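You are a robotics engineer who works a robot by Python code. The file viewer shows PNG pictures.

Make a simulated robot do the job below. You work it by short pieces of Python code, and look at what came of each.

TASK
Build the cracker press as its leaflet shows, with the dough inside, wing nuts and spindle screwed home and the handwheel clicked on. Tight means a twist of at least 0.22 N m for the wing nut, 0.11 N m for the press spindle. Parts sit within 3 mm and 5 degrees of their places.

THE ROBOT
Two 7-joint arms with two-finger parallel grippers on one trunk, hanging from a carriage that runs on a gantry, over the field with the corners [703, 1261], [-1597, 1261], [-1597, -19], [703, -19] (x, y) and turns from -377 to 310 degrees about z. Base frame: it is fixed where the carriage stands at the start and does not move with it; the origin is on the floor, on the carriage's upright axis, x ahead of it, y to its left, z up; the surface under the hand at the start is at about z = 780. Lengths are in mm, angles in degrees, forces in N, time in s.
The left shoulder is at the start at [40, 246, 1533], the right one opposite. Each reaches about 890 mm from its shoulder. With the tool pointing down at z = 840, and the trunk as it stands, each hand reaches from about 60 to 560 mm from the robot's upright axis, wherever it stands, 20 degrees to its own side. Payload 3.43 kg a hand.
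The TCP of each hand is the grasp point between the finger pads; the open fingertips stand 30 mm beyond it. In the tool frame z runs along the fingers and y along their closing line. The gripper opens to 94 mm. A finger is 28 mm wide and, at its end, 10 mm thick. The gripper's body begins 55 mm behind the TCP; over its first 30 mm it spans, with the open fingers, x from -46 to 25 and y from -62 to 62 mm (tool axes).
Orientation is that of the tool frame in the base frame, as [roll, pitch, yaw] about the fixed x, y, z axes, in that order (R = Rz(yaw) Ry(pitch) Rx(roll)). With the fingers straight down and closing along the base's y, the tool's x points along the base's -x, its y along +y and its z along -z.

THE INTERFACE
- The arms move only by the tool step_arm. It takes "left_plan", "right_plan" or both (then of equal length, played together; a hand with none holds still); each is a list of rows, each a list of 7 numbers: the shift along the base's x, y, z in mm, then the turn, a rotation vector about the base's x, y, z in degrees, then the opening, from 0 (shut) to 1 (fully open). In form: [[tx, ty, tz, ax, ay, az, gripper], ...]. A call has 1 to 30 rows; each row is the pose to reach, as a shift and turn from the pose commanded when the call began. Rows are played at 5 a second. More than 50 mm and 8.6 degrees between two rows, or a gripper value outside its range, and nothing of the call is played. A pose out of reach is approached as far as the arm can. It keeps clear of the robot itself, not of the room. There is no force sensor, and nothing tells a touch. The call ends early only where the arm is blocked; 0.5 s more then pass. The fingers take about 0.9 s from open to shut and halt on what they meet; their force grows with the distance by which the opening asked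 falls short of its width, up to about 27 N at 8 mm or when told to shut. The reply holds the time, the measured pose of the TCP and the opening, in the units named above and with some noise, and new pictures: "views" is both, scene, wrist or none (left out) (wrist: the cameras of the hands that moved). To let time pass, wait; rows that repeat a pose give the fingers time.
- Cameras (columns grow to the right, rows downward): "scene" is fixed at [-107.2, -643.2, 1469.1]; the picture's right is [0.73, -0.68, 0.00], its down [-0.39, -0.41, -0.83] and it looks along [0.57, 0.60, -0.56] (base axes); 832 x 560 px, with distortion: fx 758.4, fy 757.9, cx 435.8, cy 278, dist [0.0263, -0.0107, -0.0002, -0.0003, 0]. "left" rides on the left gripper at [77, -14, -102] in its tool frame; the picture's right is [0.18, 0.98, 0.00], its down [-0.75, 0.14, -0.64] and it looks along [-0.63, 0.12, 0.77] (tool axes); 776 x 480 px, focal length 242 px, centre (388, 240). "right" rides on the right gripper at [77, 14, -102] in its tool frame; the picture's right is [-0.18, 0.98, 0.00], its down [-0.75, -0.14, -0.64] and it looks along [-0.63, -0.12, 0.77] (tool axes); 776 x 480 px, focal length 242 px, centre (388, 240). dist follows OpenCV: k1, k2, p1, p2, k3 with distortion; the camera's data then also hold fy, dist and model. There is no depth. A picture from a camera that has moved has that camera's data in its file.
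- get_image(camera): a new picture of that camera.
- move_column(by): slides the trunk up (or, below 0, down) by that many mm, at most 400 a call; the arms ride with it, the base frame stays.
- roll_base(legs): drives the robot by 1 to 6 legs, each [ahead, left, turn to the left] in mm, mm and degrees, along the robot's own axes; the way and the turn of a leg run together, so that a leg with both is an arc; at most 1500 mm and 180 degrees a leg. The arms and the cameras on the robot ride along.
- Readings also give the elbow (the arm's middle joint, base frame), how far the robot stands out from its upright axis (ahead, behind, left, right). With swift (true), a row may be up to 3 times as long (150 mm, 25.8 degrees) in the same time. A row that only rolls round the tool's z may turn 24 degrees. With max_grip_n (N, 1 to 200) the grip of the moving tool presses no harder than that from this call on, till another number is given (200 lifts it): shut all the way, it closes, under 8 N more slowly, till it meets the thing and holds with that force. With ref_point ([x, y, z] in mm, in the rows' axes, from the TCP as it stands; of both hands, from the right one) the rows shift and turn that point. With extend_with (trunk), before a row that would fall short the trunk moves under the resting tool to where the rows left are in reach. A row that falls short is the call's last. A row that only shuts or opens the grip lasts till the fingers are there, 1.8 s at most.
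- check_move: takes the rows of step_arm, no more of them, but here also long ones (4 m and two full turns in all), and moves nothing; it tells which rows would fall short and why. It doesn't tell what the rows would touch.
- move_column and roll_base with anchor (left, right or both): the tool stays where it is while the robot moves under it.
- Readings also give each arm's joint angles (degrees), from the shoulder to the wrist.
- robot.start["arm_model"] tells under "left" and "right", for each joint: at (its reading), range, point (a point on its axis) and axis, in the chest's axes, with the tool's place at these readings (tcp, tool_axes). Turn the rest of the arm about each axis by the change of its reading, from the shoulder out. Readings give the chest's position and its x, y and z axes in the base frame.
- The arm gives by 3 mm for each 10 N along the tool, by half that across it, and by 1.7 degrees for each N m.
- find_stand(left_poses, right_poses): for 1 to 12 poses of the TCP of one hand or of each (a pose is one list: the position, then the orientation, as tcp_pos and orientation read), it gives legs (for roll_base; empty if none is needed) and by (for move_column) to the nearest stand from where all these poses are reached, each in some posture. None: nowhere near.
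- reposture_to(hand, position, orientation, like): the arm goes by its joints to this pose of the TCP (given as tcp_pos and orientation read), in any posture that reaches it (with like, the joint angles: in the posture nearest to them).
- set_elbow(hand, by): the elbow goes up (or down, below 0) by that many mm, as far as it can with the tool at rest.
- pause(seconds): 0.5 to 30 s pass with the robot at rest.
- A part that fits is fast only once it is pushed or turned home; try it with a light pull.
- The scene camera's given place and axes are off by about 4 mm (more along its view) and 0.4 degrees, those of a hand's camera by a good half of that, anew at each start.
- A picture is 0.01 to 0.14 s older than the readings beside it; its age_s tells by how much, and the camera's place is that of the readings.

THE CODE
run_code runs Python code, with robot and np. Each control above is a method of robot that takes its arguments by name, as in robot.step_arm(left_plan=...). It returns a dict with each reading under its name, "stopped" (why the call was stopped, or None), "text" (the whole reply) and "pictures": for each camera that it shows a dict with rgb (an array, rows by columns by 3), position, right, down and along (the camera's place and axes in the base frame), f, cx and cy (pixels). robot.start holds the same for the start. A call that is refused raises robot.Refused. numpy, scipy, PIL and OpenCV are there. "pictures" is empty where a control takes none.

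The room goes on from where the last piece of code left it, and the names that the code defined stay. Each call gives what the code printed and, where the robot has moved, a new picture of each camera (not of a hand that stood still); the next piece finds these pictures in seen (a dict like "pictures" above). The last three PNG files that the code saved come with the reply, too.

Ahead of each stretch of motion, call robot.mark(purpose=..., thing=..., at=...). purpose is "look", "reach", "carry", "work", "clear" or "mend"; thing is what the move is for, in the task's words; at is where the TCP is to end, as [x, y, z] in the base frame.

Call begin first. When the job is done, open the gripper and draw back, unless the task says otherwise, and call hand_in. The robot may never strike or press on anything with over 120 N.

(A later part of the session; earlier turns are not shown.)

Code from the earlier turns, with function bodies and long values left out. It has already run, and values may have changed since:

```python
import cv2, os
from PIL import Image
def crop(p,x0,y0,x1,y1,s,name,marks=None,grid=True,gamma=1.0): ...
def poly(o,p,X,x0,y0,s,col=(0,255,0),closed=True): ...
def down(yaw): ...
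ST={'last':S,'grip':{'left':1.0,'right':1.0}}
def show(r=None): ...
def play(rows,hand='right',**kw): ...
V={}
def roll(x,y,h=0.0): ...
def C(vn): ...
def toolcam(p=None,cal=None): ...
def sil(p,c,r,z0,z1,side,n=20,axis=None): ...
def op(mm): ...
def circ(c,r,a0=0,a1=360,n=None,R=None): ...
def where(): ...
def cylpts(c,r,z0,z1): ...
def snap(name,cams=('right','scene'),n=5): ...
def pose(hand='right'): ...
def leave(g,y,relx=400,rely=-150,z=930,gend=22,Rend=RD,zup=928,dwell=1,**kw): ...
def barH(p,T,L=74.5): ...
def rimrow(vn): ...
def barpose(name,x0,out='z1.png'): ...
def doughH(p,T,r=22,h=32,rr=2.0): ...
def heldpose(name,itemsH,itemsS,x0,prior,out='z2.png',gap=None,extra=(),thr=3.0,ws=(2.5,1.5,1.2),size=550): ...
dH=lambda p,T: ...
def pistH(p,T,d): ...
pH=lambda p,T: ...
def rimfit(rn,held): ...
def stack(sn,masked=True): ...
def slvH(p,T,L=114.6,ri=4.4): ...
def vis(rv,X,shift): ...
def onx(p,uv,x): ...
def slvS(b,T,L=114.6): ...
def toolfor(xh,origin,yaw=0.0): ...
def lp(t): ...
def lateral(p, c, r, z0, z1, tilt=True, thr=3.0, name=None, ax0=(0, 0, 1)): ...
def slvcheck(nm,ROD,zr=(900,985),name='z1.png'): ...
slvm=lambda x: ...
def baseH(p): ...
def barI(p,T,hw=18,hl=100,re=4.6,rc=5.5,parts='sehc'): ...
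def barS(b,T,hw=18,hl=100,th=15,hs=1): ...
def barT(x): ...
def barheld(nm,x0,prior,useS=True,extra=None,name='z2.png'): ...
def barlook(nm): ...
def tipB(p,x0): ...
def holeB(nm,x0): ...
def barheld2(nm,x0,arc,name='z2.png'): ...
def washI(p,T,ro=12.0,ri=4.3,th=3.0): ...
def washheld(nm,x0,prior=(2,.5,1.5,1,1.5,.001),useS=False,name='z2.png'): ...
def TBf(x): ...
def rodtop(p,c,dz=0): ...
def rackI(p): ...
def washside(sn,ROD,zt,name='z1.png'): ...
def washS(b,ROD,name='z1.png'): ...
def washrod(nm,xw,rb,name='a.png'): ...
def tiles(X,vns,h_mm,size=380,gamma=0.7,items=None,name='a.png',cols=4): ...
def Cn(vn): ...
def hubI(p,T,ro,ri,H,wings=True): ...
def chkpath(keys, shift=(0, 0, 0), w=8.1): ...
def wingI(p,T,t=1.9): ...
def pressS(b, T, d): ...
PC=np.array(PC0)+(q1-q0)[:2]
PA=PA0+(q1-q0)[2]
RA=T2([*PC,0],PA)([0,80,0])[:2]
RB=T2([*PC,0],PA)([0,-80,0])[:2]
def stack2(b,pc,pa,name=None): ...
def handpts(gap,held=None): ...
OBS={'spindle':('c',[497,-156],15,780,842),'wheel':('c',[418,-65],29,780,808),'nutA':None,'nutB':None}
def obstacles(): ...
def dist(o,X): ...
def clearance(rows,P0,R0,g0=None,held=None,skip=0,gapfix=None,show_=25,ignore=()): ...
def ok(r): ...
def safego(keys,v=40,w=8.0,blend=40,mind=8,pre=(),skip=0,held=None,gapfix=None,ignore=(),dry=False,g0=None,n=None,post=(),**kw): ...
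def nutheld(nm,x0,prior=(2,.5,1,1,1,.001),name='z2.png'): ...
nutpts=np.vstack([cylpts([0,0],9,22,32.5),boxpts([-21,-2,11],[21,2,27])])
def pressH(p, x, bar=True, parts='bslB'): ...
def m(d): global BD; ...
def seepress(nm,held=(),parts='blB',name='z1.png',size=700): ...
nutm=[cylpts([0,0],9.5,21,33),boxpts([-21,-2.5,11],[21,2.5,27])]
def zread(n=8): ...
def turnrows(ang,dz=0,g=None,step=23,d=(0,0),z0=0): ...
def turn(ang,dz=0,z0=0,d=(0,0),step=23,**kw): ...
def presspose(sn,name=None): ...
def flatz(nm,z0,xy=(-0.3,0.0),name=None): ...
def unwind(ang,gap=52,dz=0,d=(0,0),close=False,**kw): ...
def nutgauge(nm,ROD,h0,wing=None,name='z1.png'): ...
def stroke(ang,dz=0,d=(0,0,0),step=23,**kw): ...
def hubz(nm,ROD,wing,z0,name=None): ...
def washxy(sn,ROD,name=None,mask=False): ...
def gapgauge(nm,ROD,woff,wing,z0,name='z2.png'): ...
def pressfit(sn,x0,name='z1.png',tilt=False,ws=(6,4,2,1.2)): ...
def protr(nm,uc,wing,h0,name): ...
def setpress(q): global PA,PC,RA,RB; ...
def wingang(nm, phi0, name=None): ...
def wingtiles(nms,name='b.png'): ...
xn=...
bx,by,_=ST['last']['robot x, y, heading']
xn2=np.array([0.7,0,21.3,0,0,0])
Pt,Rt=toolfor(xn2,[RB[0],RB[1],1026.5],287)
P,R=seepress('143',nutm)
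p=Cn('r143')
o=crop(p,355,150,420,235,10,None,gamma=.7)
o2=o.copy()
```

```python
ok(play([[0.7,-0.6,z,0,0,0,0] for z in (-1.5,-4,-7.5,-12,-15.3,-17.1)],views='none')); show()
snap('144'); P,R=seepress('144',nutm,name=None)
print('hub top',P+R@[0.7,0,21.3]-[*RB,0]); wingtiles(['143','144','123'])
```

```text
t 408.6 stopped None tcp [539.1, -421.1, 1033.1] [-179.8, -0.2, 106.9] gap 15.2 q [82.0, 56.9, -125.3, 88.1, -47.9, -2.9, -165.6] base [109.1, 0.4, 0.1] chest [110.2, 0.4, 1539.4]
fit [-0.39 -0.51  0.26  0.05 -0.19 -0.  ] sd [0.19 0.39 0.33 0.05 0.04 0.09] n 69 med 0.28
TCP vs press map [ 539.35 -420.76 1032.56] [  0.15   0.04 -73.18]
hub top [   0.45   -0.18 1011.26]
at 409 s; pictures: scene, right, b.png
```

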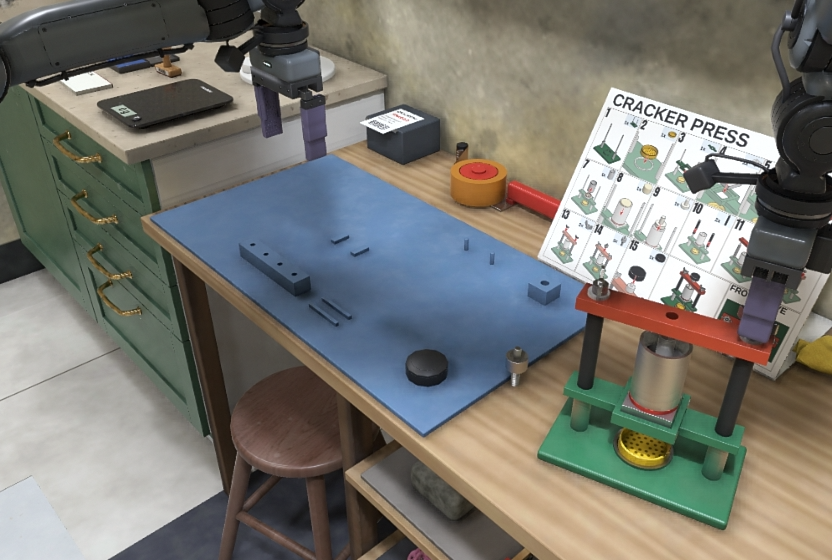

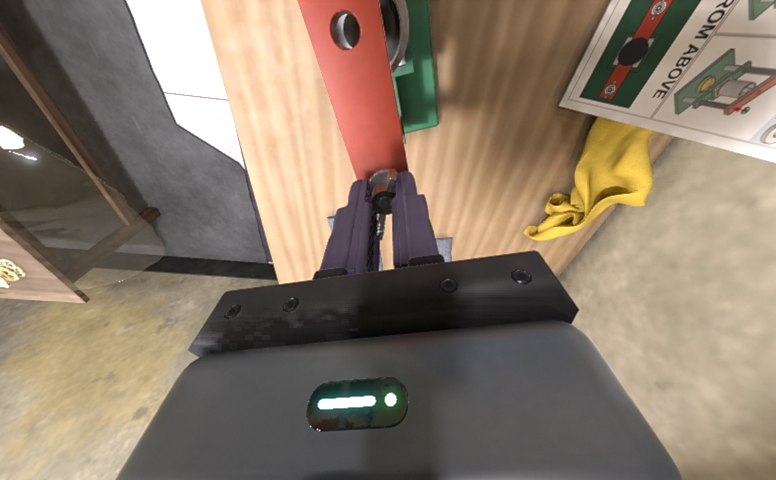

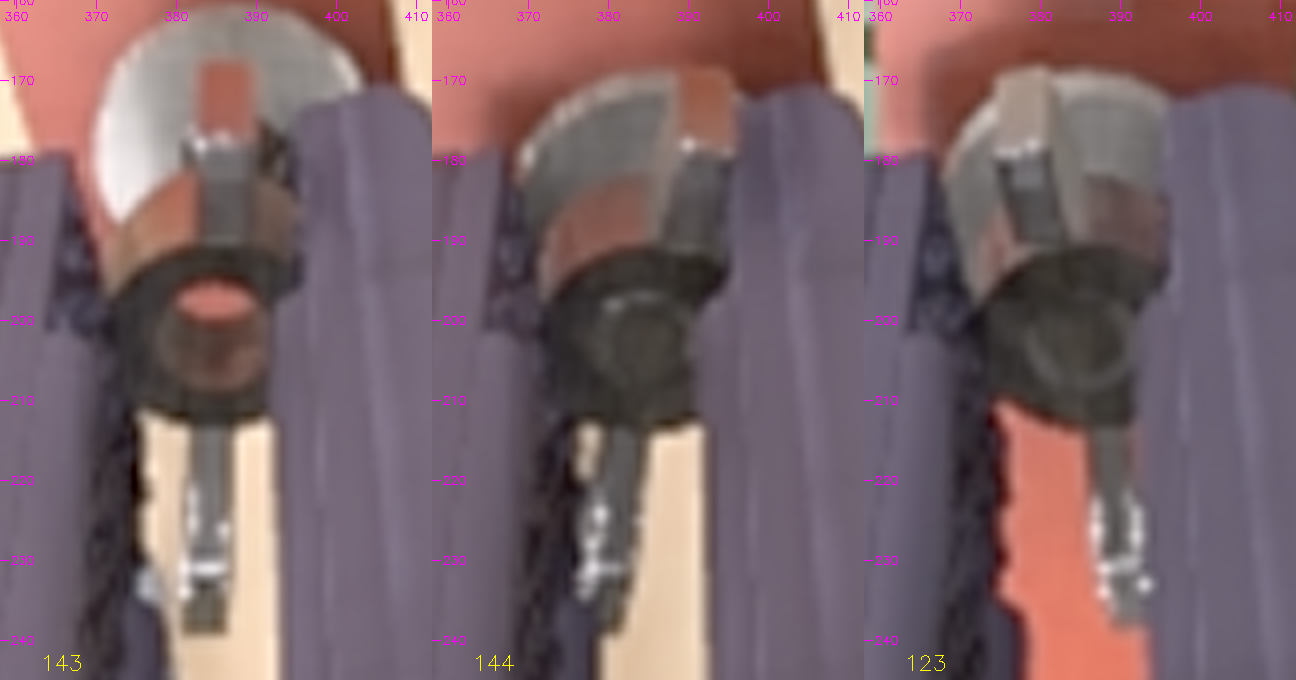

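```python
robot.mark(purpose='work',thing='wing nut 2, screwed down',at=[float(RB[0]),float(RB[1]),1029])
def normal(nm,ROD,lo=14.3,hi=17):
    snap(nm); P,R=pose(); g=ST['last']['right_finger_gap']; q=pressfit('s'+nm,np.r_[PC,PA],None,ws=(4,3,2,1.2))
    print('gap',g,'TCP-rod',P[:2]-ROD,'press',q[:3]-np.r_[PC,PA])
    assert lo<g<hi and np.linalg.norm(P[:2]-ROD)<2.6 and np.abs(q[:3]-np.r_[PC,PA]).max()<1.0
turn(-326,dz=-0.9); normal('145',RB)
unwind(327,gap=54,dz=0.3)
snap('146'); P,R=seepress('146',[cylpts([0,0],22,10,33)],name=None); print('TCP - rod',P-[*RB,1012.3]); hubz('146',RB,299,1010.3,'z1.png')
ims=[]
for nm in ('126','128','131','134','146'):
    o=crop(V['r'+nm],362,165,410,225,7,None,gamma=.6); cv2.putText(o,nm,(40,410),0,.7,(255,255,0),1); ims.append(o)
Image.fromarray(np.hstack(ims)).save('b.png')
```

```text
t 412.2 stopped None tcp [539.9, -421.0, 1032.6] [179.9, 0.0, 141.2] gap 15.2 q [48.3, 60.5, -74.7, 84.7, -65.8, -17.1, 146.5] base [109.2, 0.3, 0.1] chest [110.0, 1.0, 1539.6]
TCP [ 539.29 -420.43 1032.52] rot [  0.09  -0.23 -38.71]
fit [ 513.29 -343.77   18.8     0.      0.     -0.  ] sd [0.09 0.06 0.08 0.   0.   0.  ] n 242 med 0.25
gap 15.2 TCP-rod [ 0.57 -0.58] press [0.12 0.21 0.21]
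t 416.8 stopped None tcp [540.6, -421.8, 1031.2] [179.8, 0.2, 108.1] gap 53.9 q [82.3, 57.0, -125.9, 88.4, -47.4, -3.3, -166.4] base [109.1, 0.4, 0.1] chest [110.9, -0.0, 1537.2]
TCP [ 539.85 -420.6  1030.9 ] rot [  0.12  -0.31 -71.98]
fit [-0.12  0.26 -0.05  0.    0.02 -0.06] sd [0.17 0.4  0.32 0.05 0.03 0.08] n 62 med 0.17
TCP vs press map [ 539.61 -420.34 1030.84] [  0.11  -0.3  -72.04]
TCP - rod [ 0.9  -0.5  18.54]
fit [1011.8    -0.42    8.47] sd [0.15 0.06 0.05] n 40 med 0.13
at 417 s; pictures: scene, right, z1.png, b.png
```

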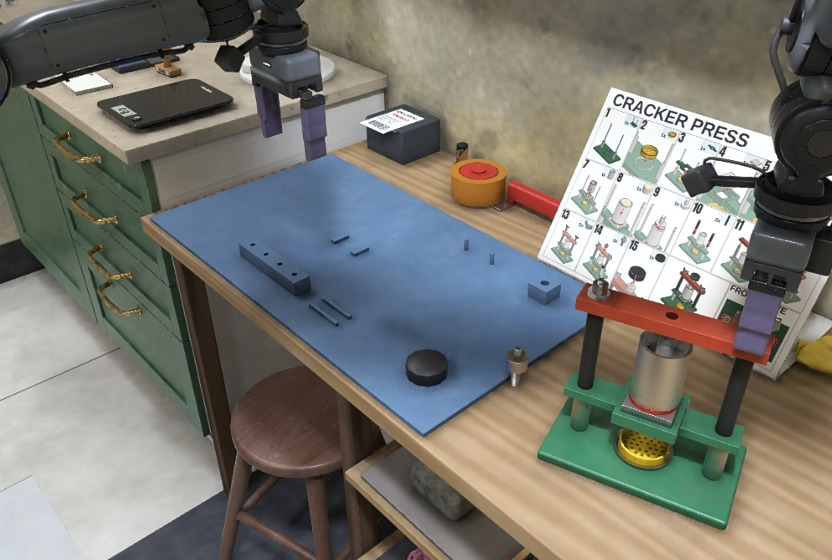

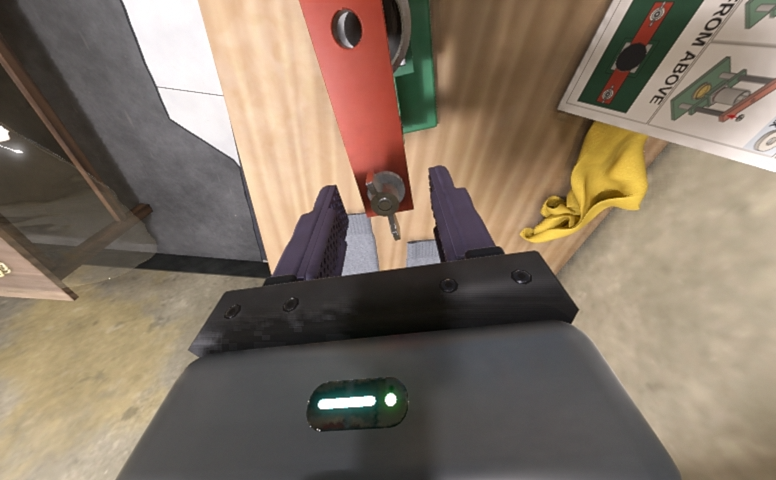

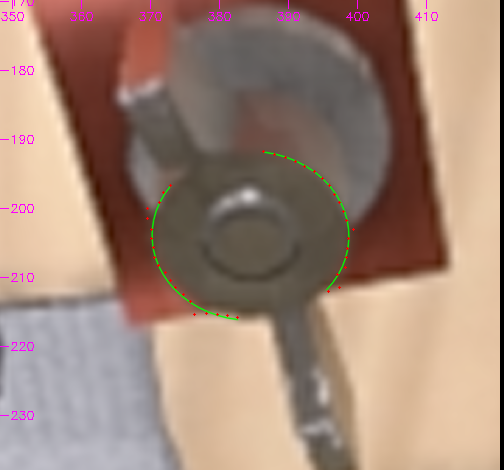

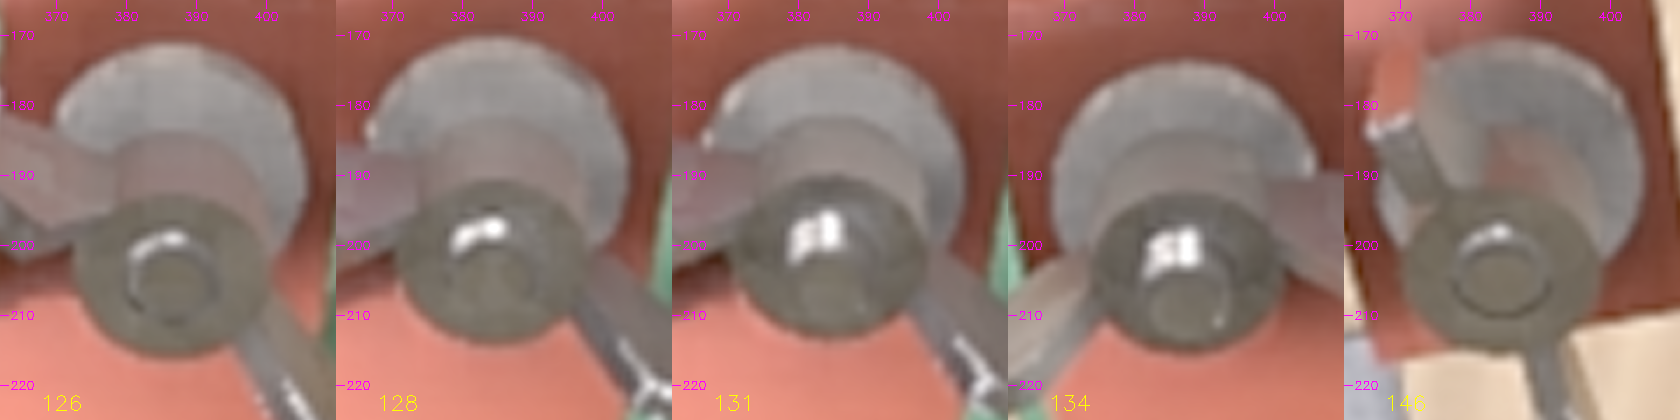

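```python
stroke(-330,dz=-1.15,d=(-0.4,0.5,1.6)); normal('147',RB)
unwind(330,gap=54)
stroke(-330,dz=-1.2); normal('148',RB)
unwind(330,gap=54)
snap('149'); P,R=seepress('149',[cylpts([0,0],22,10,33)],name=None); print('TCP - rod',P-[*RB,1012.3]); hubz('149',RB,339,1009.3,'z1.png')
ims=[]
for nm in ('128','131','134','146','149'):
    o=crop(V['r'+nm],362,165,410,225,7,None,gamma=.6); cv2.putText(o,nm,(40,410),0,.7,(255,255,0),1); ims.append(o)
Image.fromarray(np.hstack(ims)).save('b.png')
```

```text
t 421.6 stopped None tcp [540.2, -421.6, 1031.7] [-179.8, 0.2, 138.0] gap 15.1 q [47.5, 60.0, -73.6, 84.3, -66.2, -17.8, 149.4] base [109.1, 0.4, 0.1] chest [110.8, 0.2, 1540.4]
TCP [ 539.62 -420.35 1031.67] rot [ -0.15  -0.09 -41.88]
fit [ 513.29 -343.77   18.78    0.      0.     -0.  ] sd [0.09 0.06 0.08 0.   0.   0.  ] n 242 med 0.26
gap 15.1 TCP-rod [ 0.91 -0.5 ] press [0.11 0.21 0.19]
t 426.0 stopped None tcp [539.4, -419.2, 1031.0] [-180.0, 0.2, 108.2] gap 54.0 q [82.1, 56.6, -126.0, 88.2, -47.4, -3.3, -166.4] base [109.1, 0.3, 0.1] chest [111.4, -0.2, 1539.2]
TCP [ 538.83 -418.9  1031.17] rot [ -0.1   -0.24 -71.92]
t 430.5 stopped None tcp [538.0, -420.9, 1029.8] [-179.8, -0.2, 138.0] gap 15.1 q [47.6, 59.8, -73.9, 83.8, -66.2, -17.4, 149.3] base [109.1, 0.4, 0.1] chest [110.0, 0.1, 1540.8]
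TCP [ 537.89 -420.19 1028.86] rot [ -0.03   0.28 -42.  ]
fit [ 513.3  -343.76   18.8     0.      0.     -0.  ] sd [0.09 0.06 0.08 0.   0.   0.  ] n 245 med 0.23
gap 15.1 TCP-rod [-0.82 -0.34] press [0.12 0.22 0.21]
t 434.7 stopped None tcp [539.5, -421.4, 1030.0] [179.9, 0.0, 108.1] gap 54.3 q [82.1, 56.6, -126.2, 88.0, -47.0, -3.1, -166.5] base [109.2, 0.3, 0.1] chest [111.4, -0.1, 1539.3]
TCP [ 539.79 -420.13 1029.53] rot [  0.07  -0.32 -71.89]
fit [-0.17  0.1   0.37  0.01 -0.01 -0.01] sd [0.17 0.4  0.31 0.05 0.03 0.08] n 62 med 0.09
TCP vs press map [ 539.62 -420.02 1029.89] [  0.08  -0.33 -71.9 ]
TCP - rod [ 0.9  -0.17 17.59]
fit [1008.84   -0.33    8.42] sd [0.12 0.08 0.05] n 40 med 0.14
at 435 s; pictures: scene, z1.png, b.png
```

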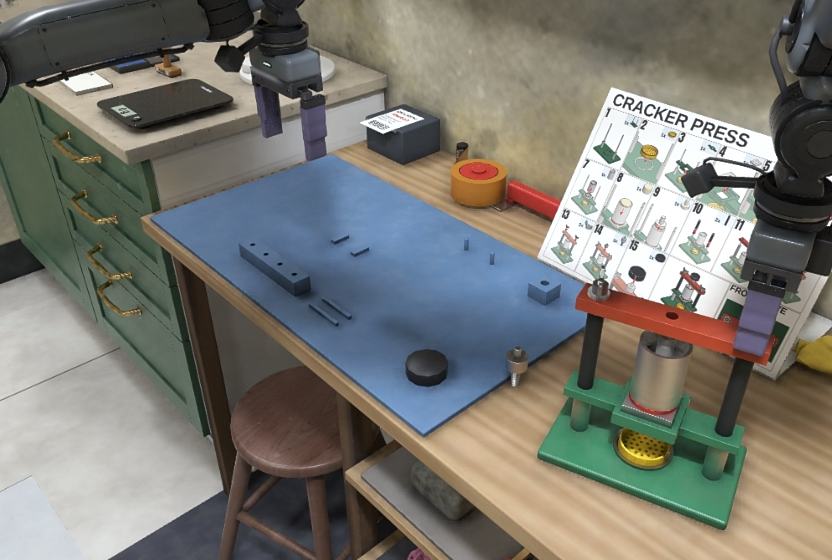

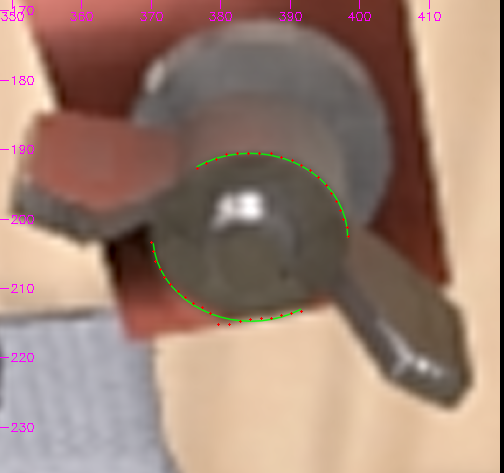

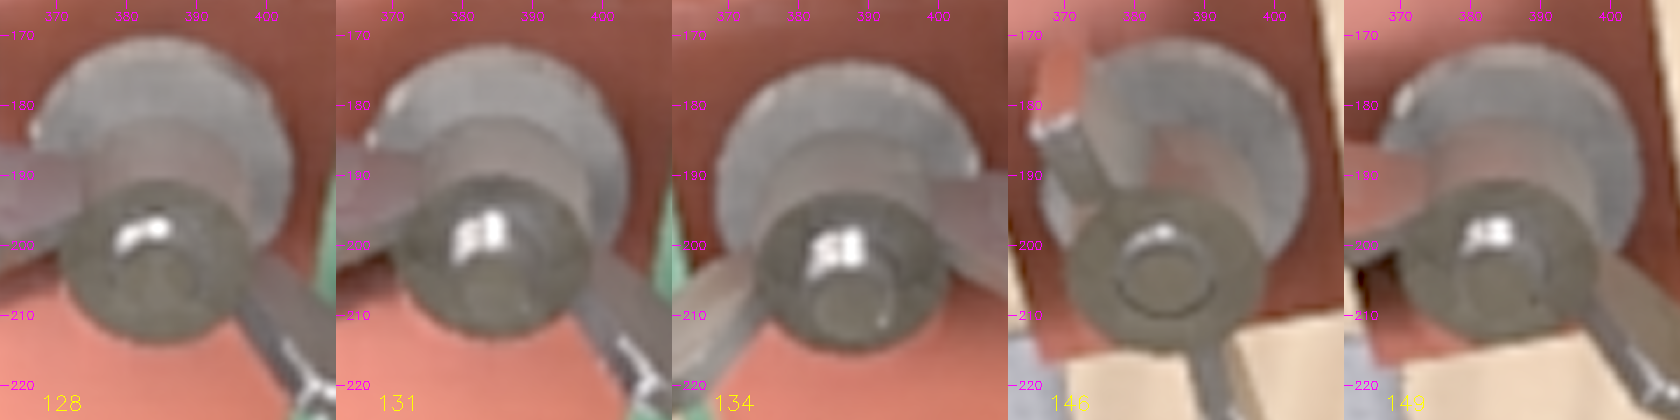

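```python
import inspect
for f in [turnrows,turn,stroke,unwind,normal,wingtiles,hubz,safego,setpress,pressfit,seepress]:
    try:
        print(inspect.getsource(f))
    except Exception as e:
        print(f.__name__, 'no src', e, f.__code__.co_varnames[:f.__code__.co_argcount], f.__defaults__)
print(ST, PC, PA, RA, RB)
print(OBS)
```

```text
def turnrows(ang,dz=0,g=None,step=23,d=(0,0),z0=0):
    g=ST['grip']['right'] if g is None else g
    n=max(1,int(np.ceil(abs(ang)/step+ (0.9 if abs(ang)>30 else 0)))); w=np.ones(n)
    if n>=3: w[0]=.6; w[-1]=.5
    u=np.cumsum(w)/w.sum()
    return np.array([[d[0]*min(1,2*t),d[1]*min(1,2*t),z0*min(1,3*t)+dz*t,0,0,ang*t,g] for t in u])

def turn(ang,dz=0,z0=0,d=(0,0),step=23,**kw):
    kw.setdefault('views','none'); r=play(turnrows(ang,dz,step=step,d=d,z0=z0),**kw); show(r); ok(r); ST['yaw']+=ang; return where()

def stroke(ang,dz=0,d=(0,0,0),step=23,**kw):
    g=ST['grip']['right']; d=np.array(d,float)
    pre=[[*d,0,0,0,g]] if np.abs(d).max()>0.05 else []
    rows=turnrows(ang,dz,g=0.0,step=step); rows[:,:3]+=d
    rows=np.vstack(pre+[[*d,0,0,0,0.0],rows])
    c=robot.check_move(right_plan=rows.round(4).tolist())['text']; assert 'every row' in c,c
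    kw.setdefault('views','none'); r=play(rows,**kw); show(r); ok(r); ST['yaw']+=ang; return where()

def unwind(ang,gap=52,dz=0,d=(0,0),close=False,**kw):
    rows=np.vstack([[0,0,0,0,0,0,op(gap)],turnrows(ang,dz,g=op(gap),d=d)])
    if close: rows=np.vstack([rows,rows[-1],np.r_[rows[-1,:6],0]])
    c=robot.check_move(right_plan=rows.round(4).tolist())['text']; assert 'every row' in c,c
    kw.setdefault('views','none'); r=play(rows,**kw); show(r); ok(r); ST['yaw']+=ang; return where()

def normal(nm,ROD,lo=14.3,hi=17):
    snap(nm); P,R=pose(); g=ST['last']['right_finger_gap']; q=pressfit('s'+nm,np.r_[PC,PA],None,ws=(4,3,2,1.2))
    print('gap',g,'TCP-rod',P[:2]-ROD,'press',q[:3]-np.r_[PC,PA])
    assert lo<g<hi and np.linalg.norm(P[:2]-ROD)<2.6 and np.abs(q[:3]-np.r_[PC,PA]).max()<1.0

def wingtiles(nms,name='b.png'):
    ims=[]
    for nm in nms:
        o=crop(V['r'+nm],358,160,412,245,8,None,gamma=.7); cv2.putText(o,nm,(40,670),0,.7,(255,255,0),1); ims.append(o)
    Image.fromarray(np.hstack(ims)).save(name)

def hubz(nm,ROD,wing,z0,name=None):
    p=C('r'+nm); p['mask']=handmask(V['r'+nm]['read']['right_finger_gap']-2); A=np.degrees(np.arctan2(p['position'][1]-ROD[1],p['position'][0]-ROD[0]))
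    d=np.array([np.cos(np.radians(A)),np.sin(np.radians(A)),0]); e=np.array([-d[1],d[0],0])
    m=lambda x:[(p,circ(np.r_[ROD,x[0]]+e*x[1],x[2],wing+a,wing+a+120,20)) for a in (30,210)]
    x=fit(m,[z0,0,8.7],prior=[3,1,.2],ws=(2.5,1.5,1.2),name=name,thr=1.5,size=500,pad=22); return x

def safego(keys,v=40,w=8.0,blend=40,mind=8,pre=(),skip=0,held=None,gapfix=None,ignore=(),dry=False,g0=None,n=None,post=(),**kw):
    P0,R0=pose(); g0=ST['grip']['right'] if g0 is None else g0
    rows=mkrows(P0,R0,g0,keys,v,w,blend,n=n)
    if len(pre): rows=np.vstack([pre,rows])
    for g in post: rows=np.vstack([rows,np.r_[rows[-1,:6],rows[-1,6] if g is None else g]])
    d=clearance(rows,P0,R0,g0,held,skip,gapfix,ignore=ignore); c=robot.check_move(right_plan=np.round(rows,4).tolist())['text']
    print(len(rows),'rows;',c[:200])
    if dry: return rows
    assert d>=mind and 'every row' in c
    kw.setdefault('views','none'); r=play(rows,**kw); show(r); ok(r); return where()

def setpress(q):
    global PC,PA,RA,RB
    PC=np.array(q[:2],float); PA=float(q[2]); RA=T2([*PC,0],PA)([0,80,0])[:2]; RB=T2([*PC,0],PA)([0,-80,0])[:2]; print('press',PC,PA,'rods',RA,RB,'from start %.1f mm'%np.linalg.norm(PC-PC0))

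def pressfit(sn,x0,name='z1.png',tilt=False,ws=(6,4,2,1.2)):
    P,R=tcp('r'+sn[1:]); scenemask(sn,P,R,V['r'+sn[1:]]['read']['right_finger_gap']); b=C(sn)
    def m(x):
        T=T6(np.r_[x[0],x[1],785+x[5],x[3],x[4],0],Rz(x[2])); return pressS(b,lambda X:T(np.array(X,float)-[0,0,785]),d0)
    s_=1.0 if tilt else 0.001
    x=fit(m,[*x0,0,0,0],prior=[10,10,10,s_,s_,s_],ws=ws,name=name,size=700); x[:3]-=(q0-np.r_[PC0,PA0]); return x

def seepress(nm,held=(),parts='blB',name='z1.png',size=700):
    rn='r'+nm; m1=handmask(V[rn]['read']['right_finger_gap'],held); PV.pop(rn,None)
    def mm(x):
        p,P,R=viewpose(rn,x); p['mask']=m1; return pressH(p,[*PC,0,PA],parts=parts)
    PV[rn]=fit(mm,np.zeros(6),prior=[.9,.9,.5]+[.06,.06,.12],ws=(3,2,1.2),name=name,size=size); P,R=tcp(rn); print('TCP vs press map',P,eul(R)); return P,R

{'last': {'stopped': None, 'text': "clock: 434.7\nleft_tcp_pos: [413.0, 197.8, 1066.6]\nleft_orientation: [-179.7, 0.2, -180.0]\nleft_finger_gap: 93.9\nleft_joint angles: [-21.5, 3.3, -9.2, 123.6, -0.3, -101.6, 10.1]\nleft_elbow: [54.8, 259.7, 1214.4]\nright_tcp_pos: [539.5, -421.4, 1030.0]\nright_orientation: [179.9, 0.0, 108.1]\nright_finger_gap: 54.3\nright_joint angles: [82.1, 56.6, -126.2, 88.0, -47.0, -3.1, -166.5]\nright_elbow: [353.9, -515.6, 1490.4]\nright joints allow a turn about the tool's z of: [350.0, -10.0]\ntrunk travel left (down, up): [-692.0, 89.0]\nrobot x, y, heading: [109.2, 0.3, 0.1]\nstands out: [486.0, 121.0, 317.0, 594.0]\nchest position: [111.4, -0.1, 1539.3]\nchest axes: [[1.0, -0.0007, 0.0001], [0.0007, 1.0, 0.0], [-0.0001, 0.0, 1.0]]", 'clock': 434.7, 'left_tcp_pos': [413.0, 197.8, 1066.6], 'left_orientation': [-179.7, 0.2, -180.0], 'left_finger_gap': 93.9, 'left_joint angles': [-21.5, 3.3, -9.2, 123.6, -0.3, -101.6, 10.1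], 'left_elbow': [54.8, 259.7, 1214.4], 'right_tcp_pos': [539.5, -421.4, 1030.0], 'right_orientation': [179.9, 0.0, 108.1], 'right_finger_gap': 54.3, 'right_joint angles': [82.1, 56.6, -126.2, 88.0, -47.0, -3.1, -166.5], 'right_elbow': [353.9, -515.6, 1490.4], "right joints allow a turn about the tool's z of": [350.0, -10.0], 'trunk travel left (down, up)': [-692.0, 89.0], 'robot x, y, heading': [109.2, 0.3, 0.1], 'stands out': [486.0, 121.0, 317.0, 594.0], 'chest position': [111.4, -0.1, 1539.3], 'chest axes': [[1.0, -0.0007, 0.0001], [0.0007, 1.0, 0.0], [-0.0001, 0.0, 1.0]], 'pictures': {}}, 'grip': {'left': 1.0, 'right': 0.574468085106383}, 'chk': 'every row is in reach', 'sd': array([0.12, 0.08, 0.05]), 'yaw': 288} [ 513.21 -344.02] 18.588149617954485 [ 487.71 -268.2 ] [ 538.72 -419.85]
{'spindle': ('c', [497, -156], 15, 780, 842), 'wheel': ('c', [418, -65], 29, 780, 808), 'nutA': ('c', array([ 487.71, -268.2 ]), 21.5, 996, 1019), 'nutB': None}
at 435 s; pictures: none, as the robot has not moved
```

```python
print([k for k in V.keys() if k[0]=='r'][-30:])
for nm in ['126','127','128','129','130','131','132','144','145','146','147','148','149']:
    if 'r'+nm in V:
        rd=V['r'+nm]['read']; print(nm, rd['right_tcp_pos'], rd['right_orientation'], rd['right_finger_gap'], rd['clock'])
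Image.fromarray(V['r149']['rgb']).save('a.png')
wingtiles(['128','149','131'],'b.png')
```

```text
['r120', 'r121', 'r122', 'r123', 'r124', 'r125', 'r126', 'r127', 'r128', 'r129', 'r130', 'r131', 'r132', 'r133', 'r134', 'r135', 'r136', 'r137', 'r138', 'r139', 'r140', 'r141', 'r142', 'r143', 'r144', 'r145', 'r146', 'r147', 'r148', 'r149']
126 [464.6, -282.1, 1030.7] [-179.9, 0.2, 108.1] 52.1 349.2
127 [466.2, -282.9, 1034.1] [-179.8, 0.0, 137.8] 15.3 354.0
128 [466.6, -282.5, 1031.7] [-179.7, 0.2, 108.2] 52.0 358.4
129 [465.6, -283.3, 1030.3] [-179.9, 0.2, 138.0] 15.1 363.0
130 [466.7, -283.3, 1029.9] [-179.6, 0.0, 138.1] 14.9 371.9
131 [465.8, -283.0, 1031.4] [-180.0, 0.3, 108.1] 51.9 376.4
132 [462.5, -269.5, 1027.5] [179.7, 1.7, -105.9] 0.1 380.2
144 [539.1, -421.1, 1033.1] [-179.8, -0.2, 106.9] 15.2 408.6
145 [539.9, -421.0, 1032.6] [179.9, 0.0, 141.2] 15.2 412.2
146 [540.6, -421.8, 1031.2] [179.8, 0.2, 108.1] 53.9 416.8
147 [540.2, -421.6, 1031.7] [-179.8, 0.2, 138.0] 15.1 421.6
148 [538.0, -420.9, 1029.8] [-179.8, -0.2, 138.0] 15.1 430.5
149 [539.5, -421.4, 1030.0] [179.9, 0.0, 108.1] 54.3 434.7
Traceback (most recent call last):
  File "code200", line 5, in <module>
    Image.fromarray(V['r149']['rgb']).save('a.png')
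    ~~~~~~~~~~~~~~~^^^^^^^^^^^^^^^^^^
TypeError: Cannot handle this data type: (1, 1, 3), <f4
at 435 s; pictures: none, as the robot has not moved
```

```python
ims=[]
for nm in ['128','146','149','131']:
    o=crop(V['r'+nm],340,150,436,260,5,None,gamma=.7); cv2.putText(o,nm,(40,530),0,.7,(255,255,0),1); ims.append(o)
Image.fromarray(np.hstack(ims)).save('b.png')
Image.fromarray(np.clip(V['r149']['rgb'],0,255).astype(np.uint8)).save('a.png')
```

```text
at 435 s; pictures: b.png, a.png
```

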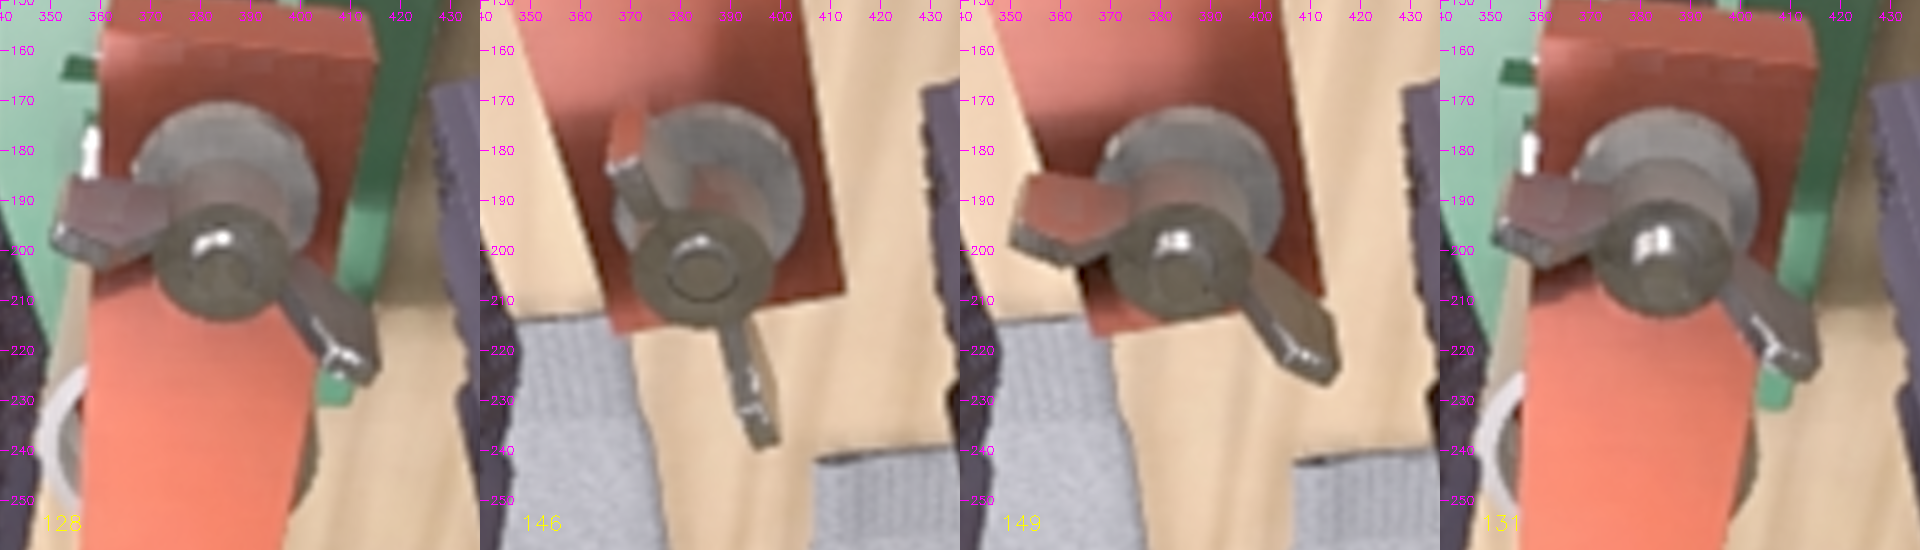

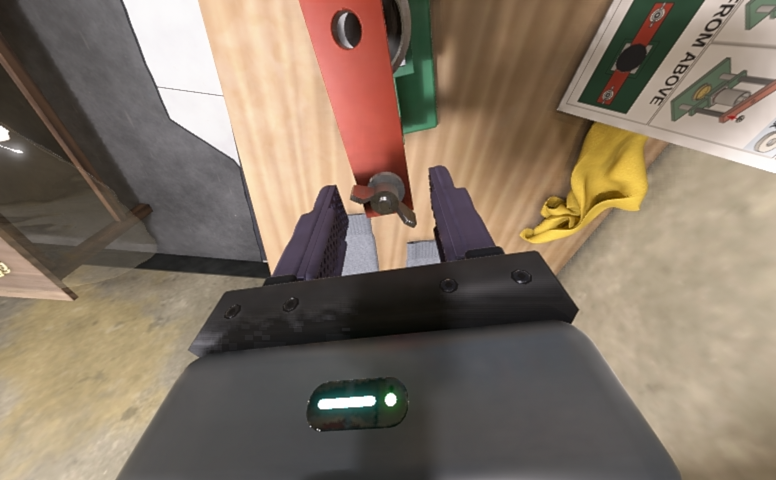

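```python
robot.mark(purpose='work',thing='wing nut 2',at=[float(RB[0]),float(RB[1]),1029.3])
P,R=pose(); print(P, P[:2]-RB)
stroke(-230,dz=-0.6,d=(-0.5,0.6,0))
normal('150',RB)
wingtiles(['148','150'],'b.png'); print(ST['yaw'])
```

```text
[ 539.62 -420.02 1029.89] [ 0.9  -0.17]
t 438.5 stopped None tcp [538.0, -421.4, 1029.7] [179.9, 0.0, -122.1] gap 14.9 q [57.0, 60.8, -88.0, 85.2, -61.4, -13.0, 52.7] base [109.2, 0.4, 0.1] chest [111.1, 0.2, 1538.3]
TCP [ 538.17 -419.88 1029.64] rot [ 0.17 -0.06 57.99]
fit [ 513.24 -343.82   18.68    0.      0.     -0.  ] sd [0.08 0.06 0.08 0.   0.   0.  ] n 245 med 0.25
gap 14.9 TCP-rod [-0.54 -0.03] press [0.06 0.16 0.08]
58
at 438 s; pictures: scene, right, b.png
```

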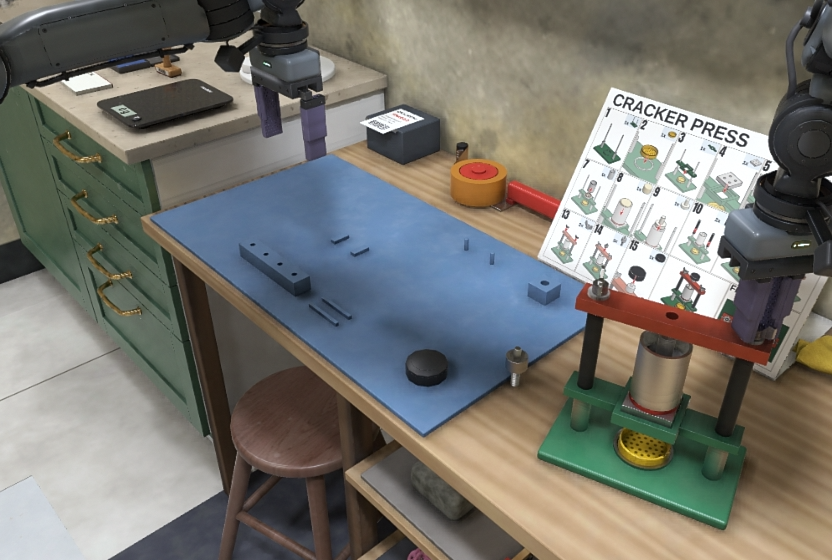

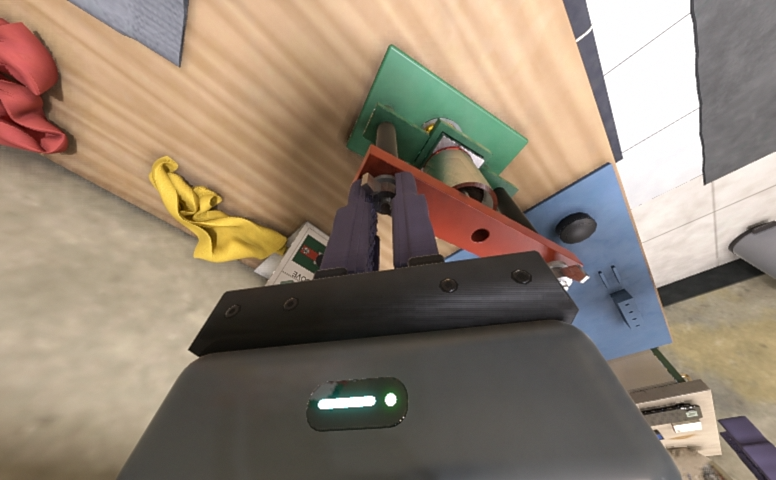

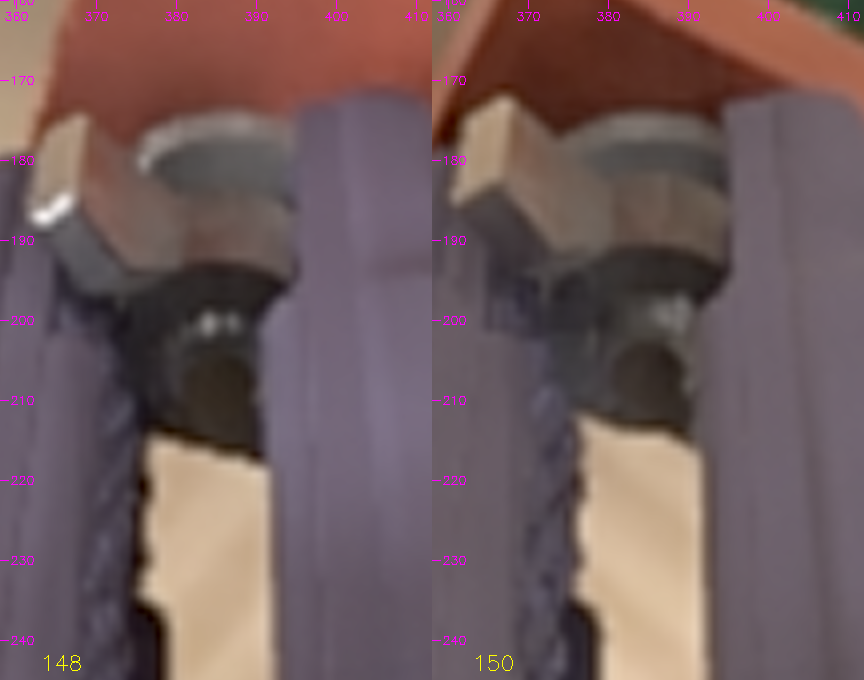

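```python
unwind(220,gap=54,dz=0,d=(0.2,0.0))
snap('151'); P,R=pose(); print(P,P[:2]-RB)
try:
    P,R=seepress('151'); 
    x=hubz('151',RB,259,1008,name='z2.png'); print(x)
except Exception as e: print('err',e)
ims=[]
for nm in ['149','151','131']:
    o=crop(V['r'+nm],340,150,436,260,5,None,gamma=.7); cv2.putText(o,nm,(40,530),0,.7,(255,255,0),1); ims.append(o)
Image.fromarray(np.hstack(ims)).save('b.png')
```

```text
t 441.8 stopped None tcp [539.2, -419.8, 1029.8] [180.0, 0.2, 98.3] gap 53.7 q [79.4, 57.2, -122.3, 87.5, -48.6, -4.2, -157.9] base [109.2, 0.4, 0.1] chest [110.3, 0.4, 1539.9]
TCP [ 539.06 -419.36 1028.96] rot [ -0.05  -0.18 -81.74]
[ 539.06 -419.36 1028.96] [0.35 0.49]
fit [ 0.01 -0.04  0.36  0.01 -0.   -0.01] sd [0.15 0.3  0.29 0.05 0.05 0.07] n 72 med 0.19
TCP vs press map [ 539.05 -419.38 1029.3 ] [ -0.04  -0.17 -81.75]
fit [1009.04   -0.65    8.48] sd [0.18 0.07 0.06] n 40 med 0.21
[1009.04   -0.65    8.48]
at 442 s; pictures: scene, right, z1.png, z2.png, b.png
```

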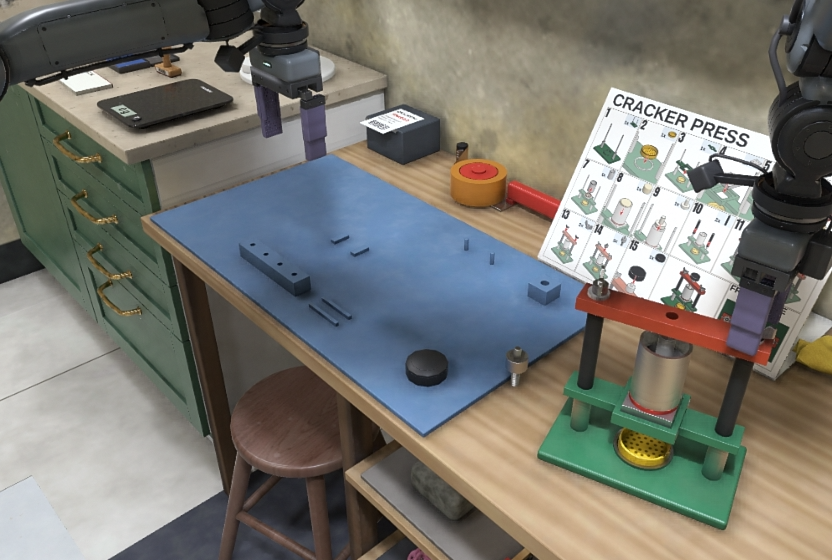

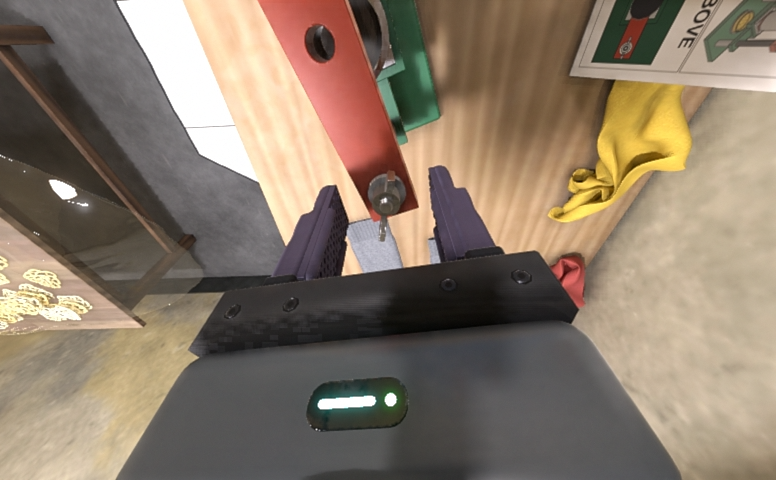

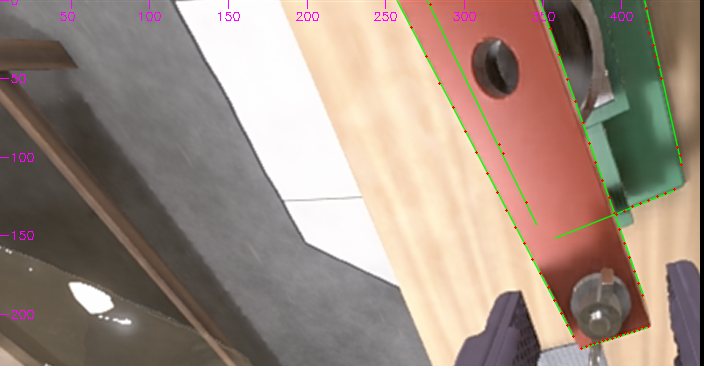

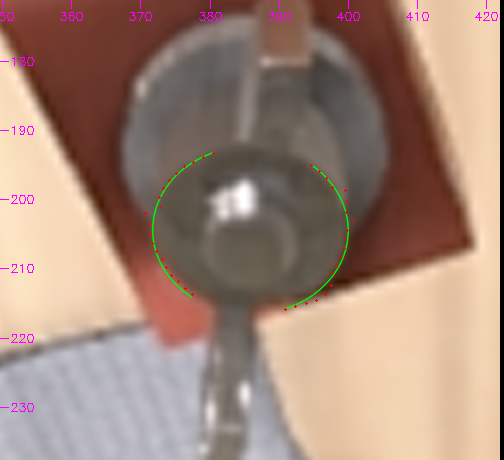

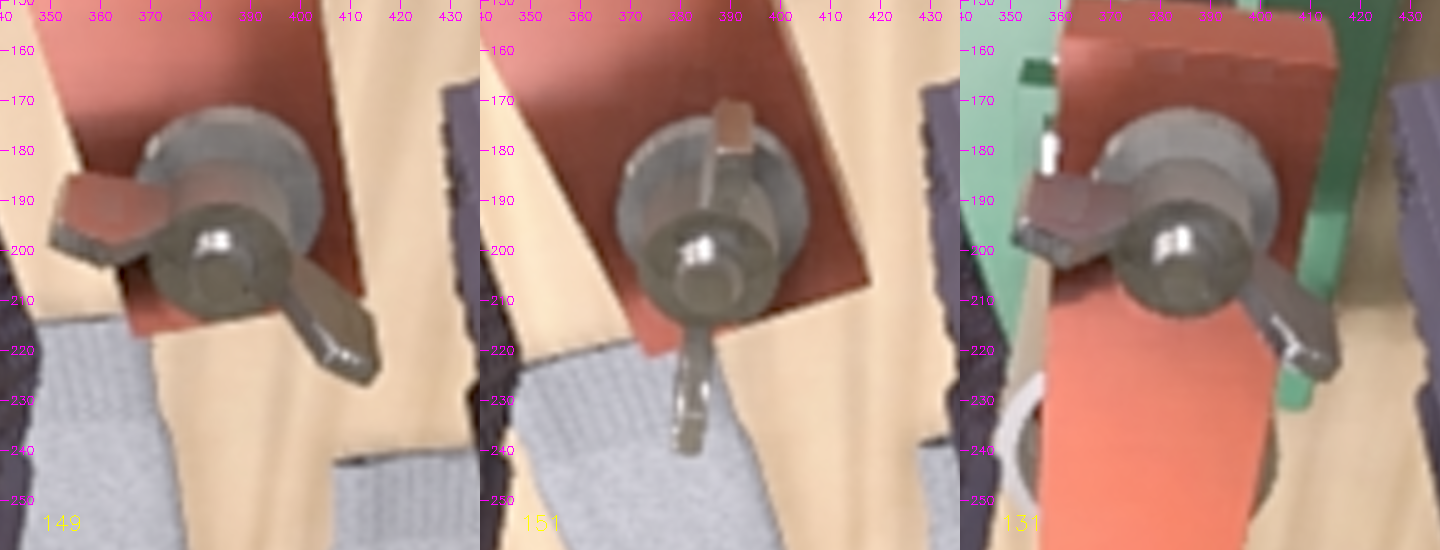

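```python
stroke(-100,dz=-0.2,d=(-0.3,-0.3,0.1))
normal('152',RB)
wingtiles(['151','152'],'b.png'); print(ST['yaw'])
```

```text
t 444.6 stopped None tcp [540.5, -421.2, 1028.4] [179.9, 0.0, -2.3] gap 14.9 q [68.7, 59.5, -106.0, 85.9, -54.9, -8.3, -62.3] base [109.2, 0.3, 0.1] chest [110.1, 0.0, 1540.6]
TCP [ 540.21 -420.49 1028.08] rot [ -0.03   0.2  177.63]
fit [ 513.18 -343.84   18.56    0.      0.     -0.  ] sd [0.08 0.06 0.08 0.   0.   0.  ] n 244 med 0.24
gap 14.9 TCP-rod [ 1.5  -0.65] press [ 0.    0.13 -0.03]
178
at 445 s; pictures: scene, right, b.png
```

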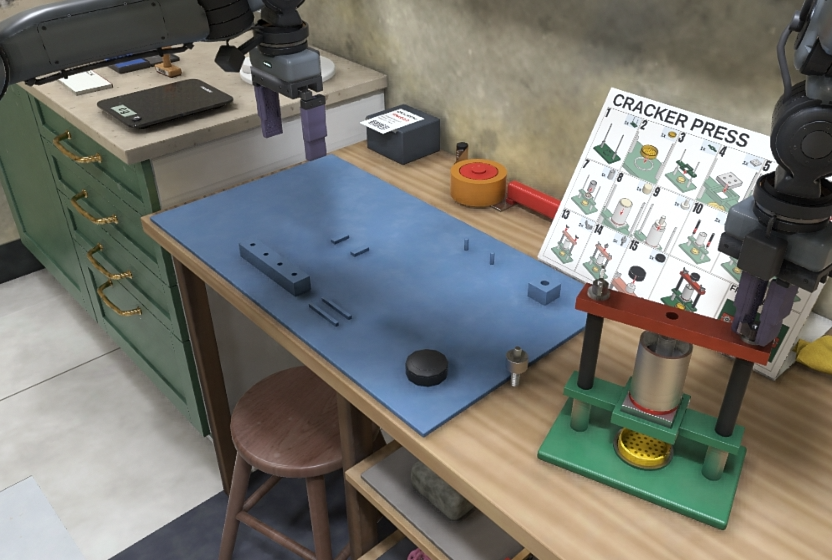

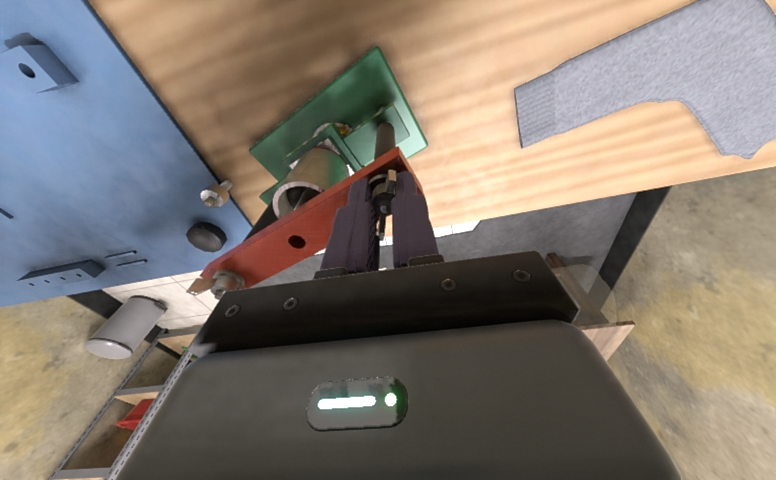

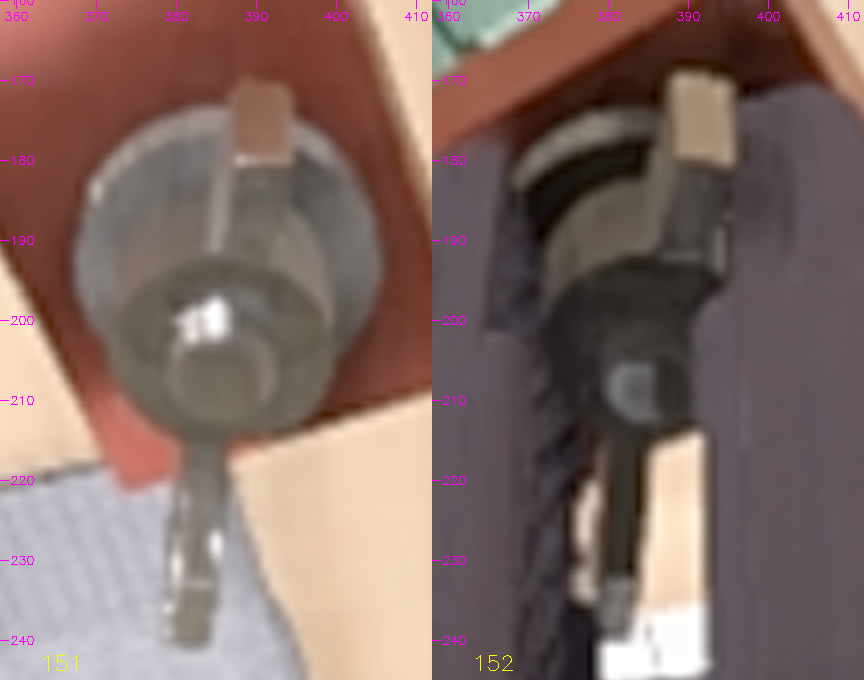

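```python
turn(-42,dz=0.1,d=(-0.8,0.4))
normal('153',RB)
wingtiles(['152','153'],'b.png'); print(ST['yaw'])
```

```text
t 445.5 stopped None tcp [540.2, -421.4, 1028.3] [180.0, -0.3, -44.4] gap 14.9 q [63.3, 60.3, -98.0, 85.6, -57.6, -10.9, -22.4] base [109.2, 0.4, 0.1] chest [110.2, 0.0, 1540.6]
TCP [ 538.82 -420.63 1028.18] rot [ -0.25   0.24 135.62]
fit [ 513.17 -343.83   18.58    0.      0.     -0.  ] sd [0.08 0.06 0.08 0.   0.   0.  ] n 240 med 0.25
gap 14.9 TCP-rod [ 0.11 -0.78] press [-0.    0.15 -0.02]
136
at 445 s; pictures: scene, right, b.png
```

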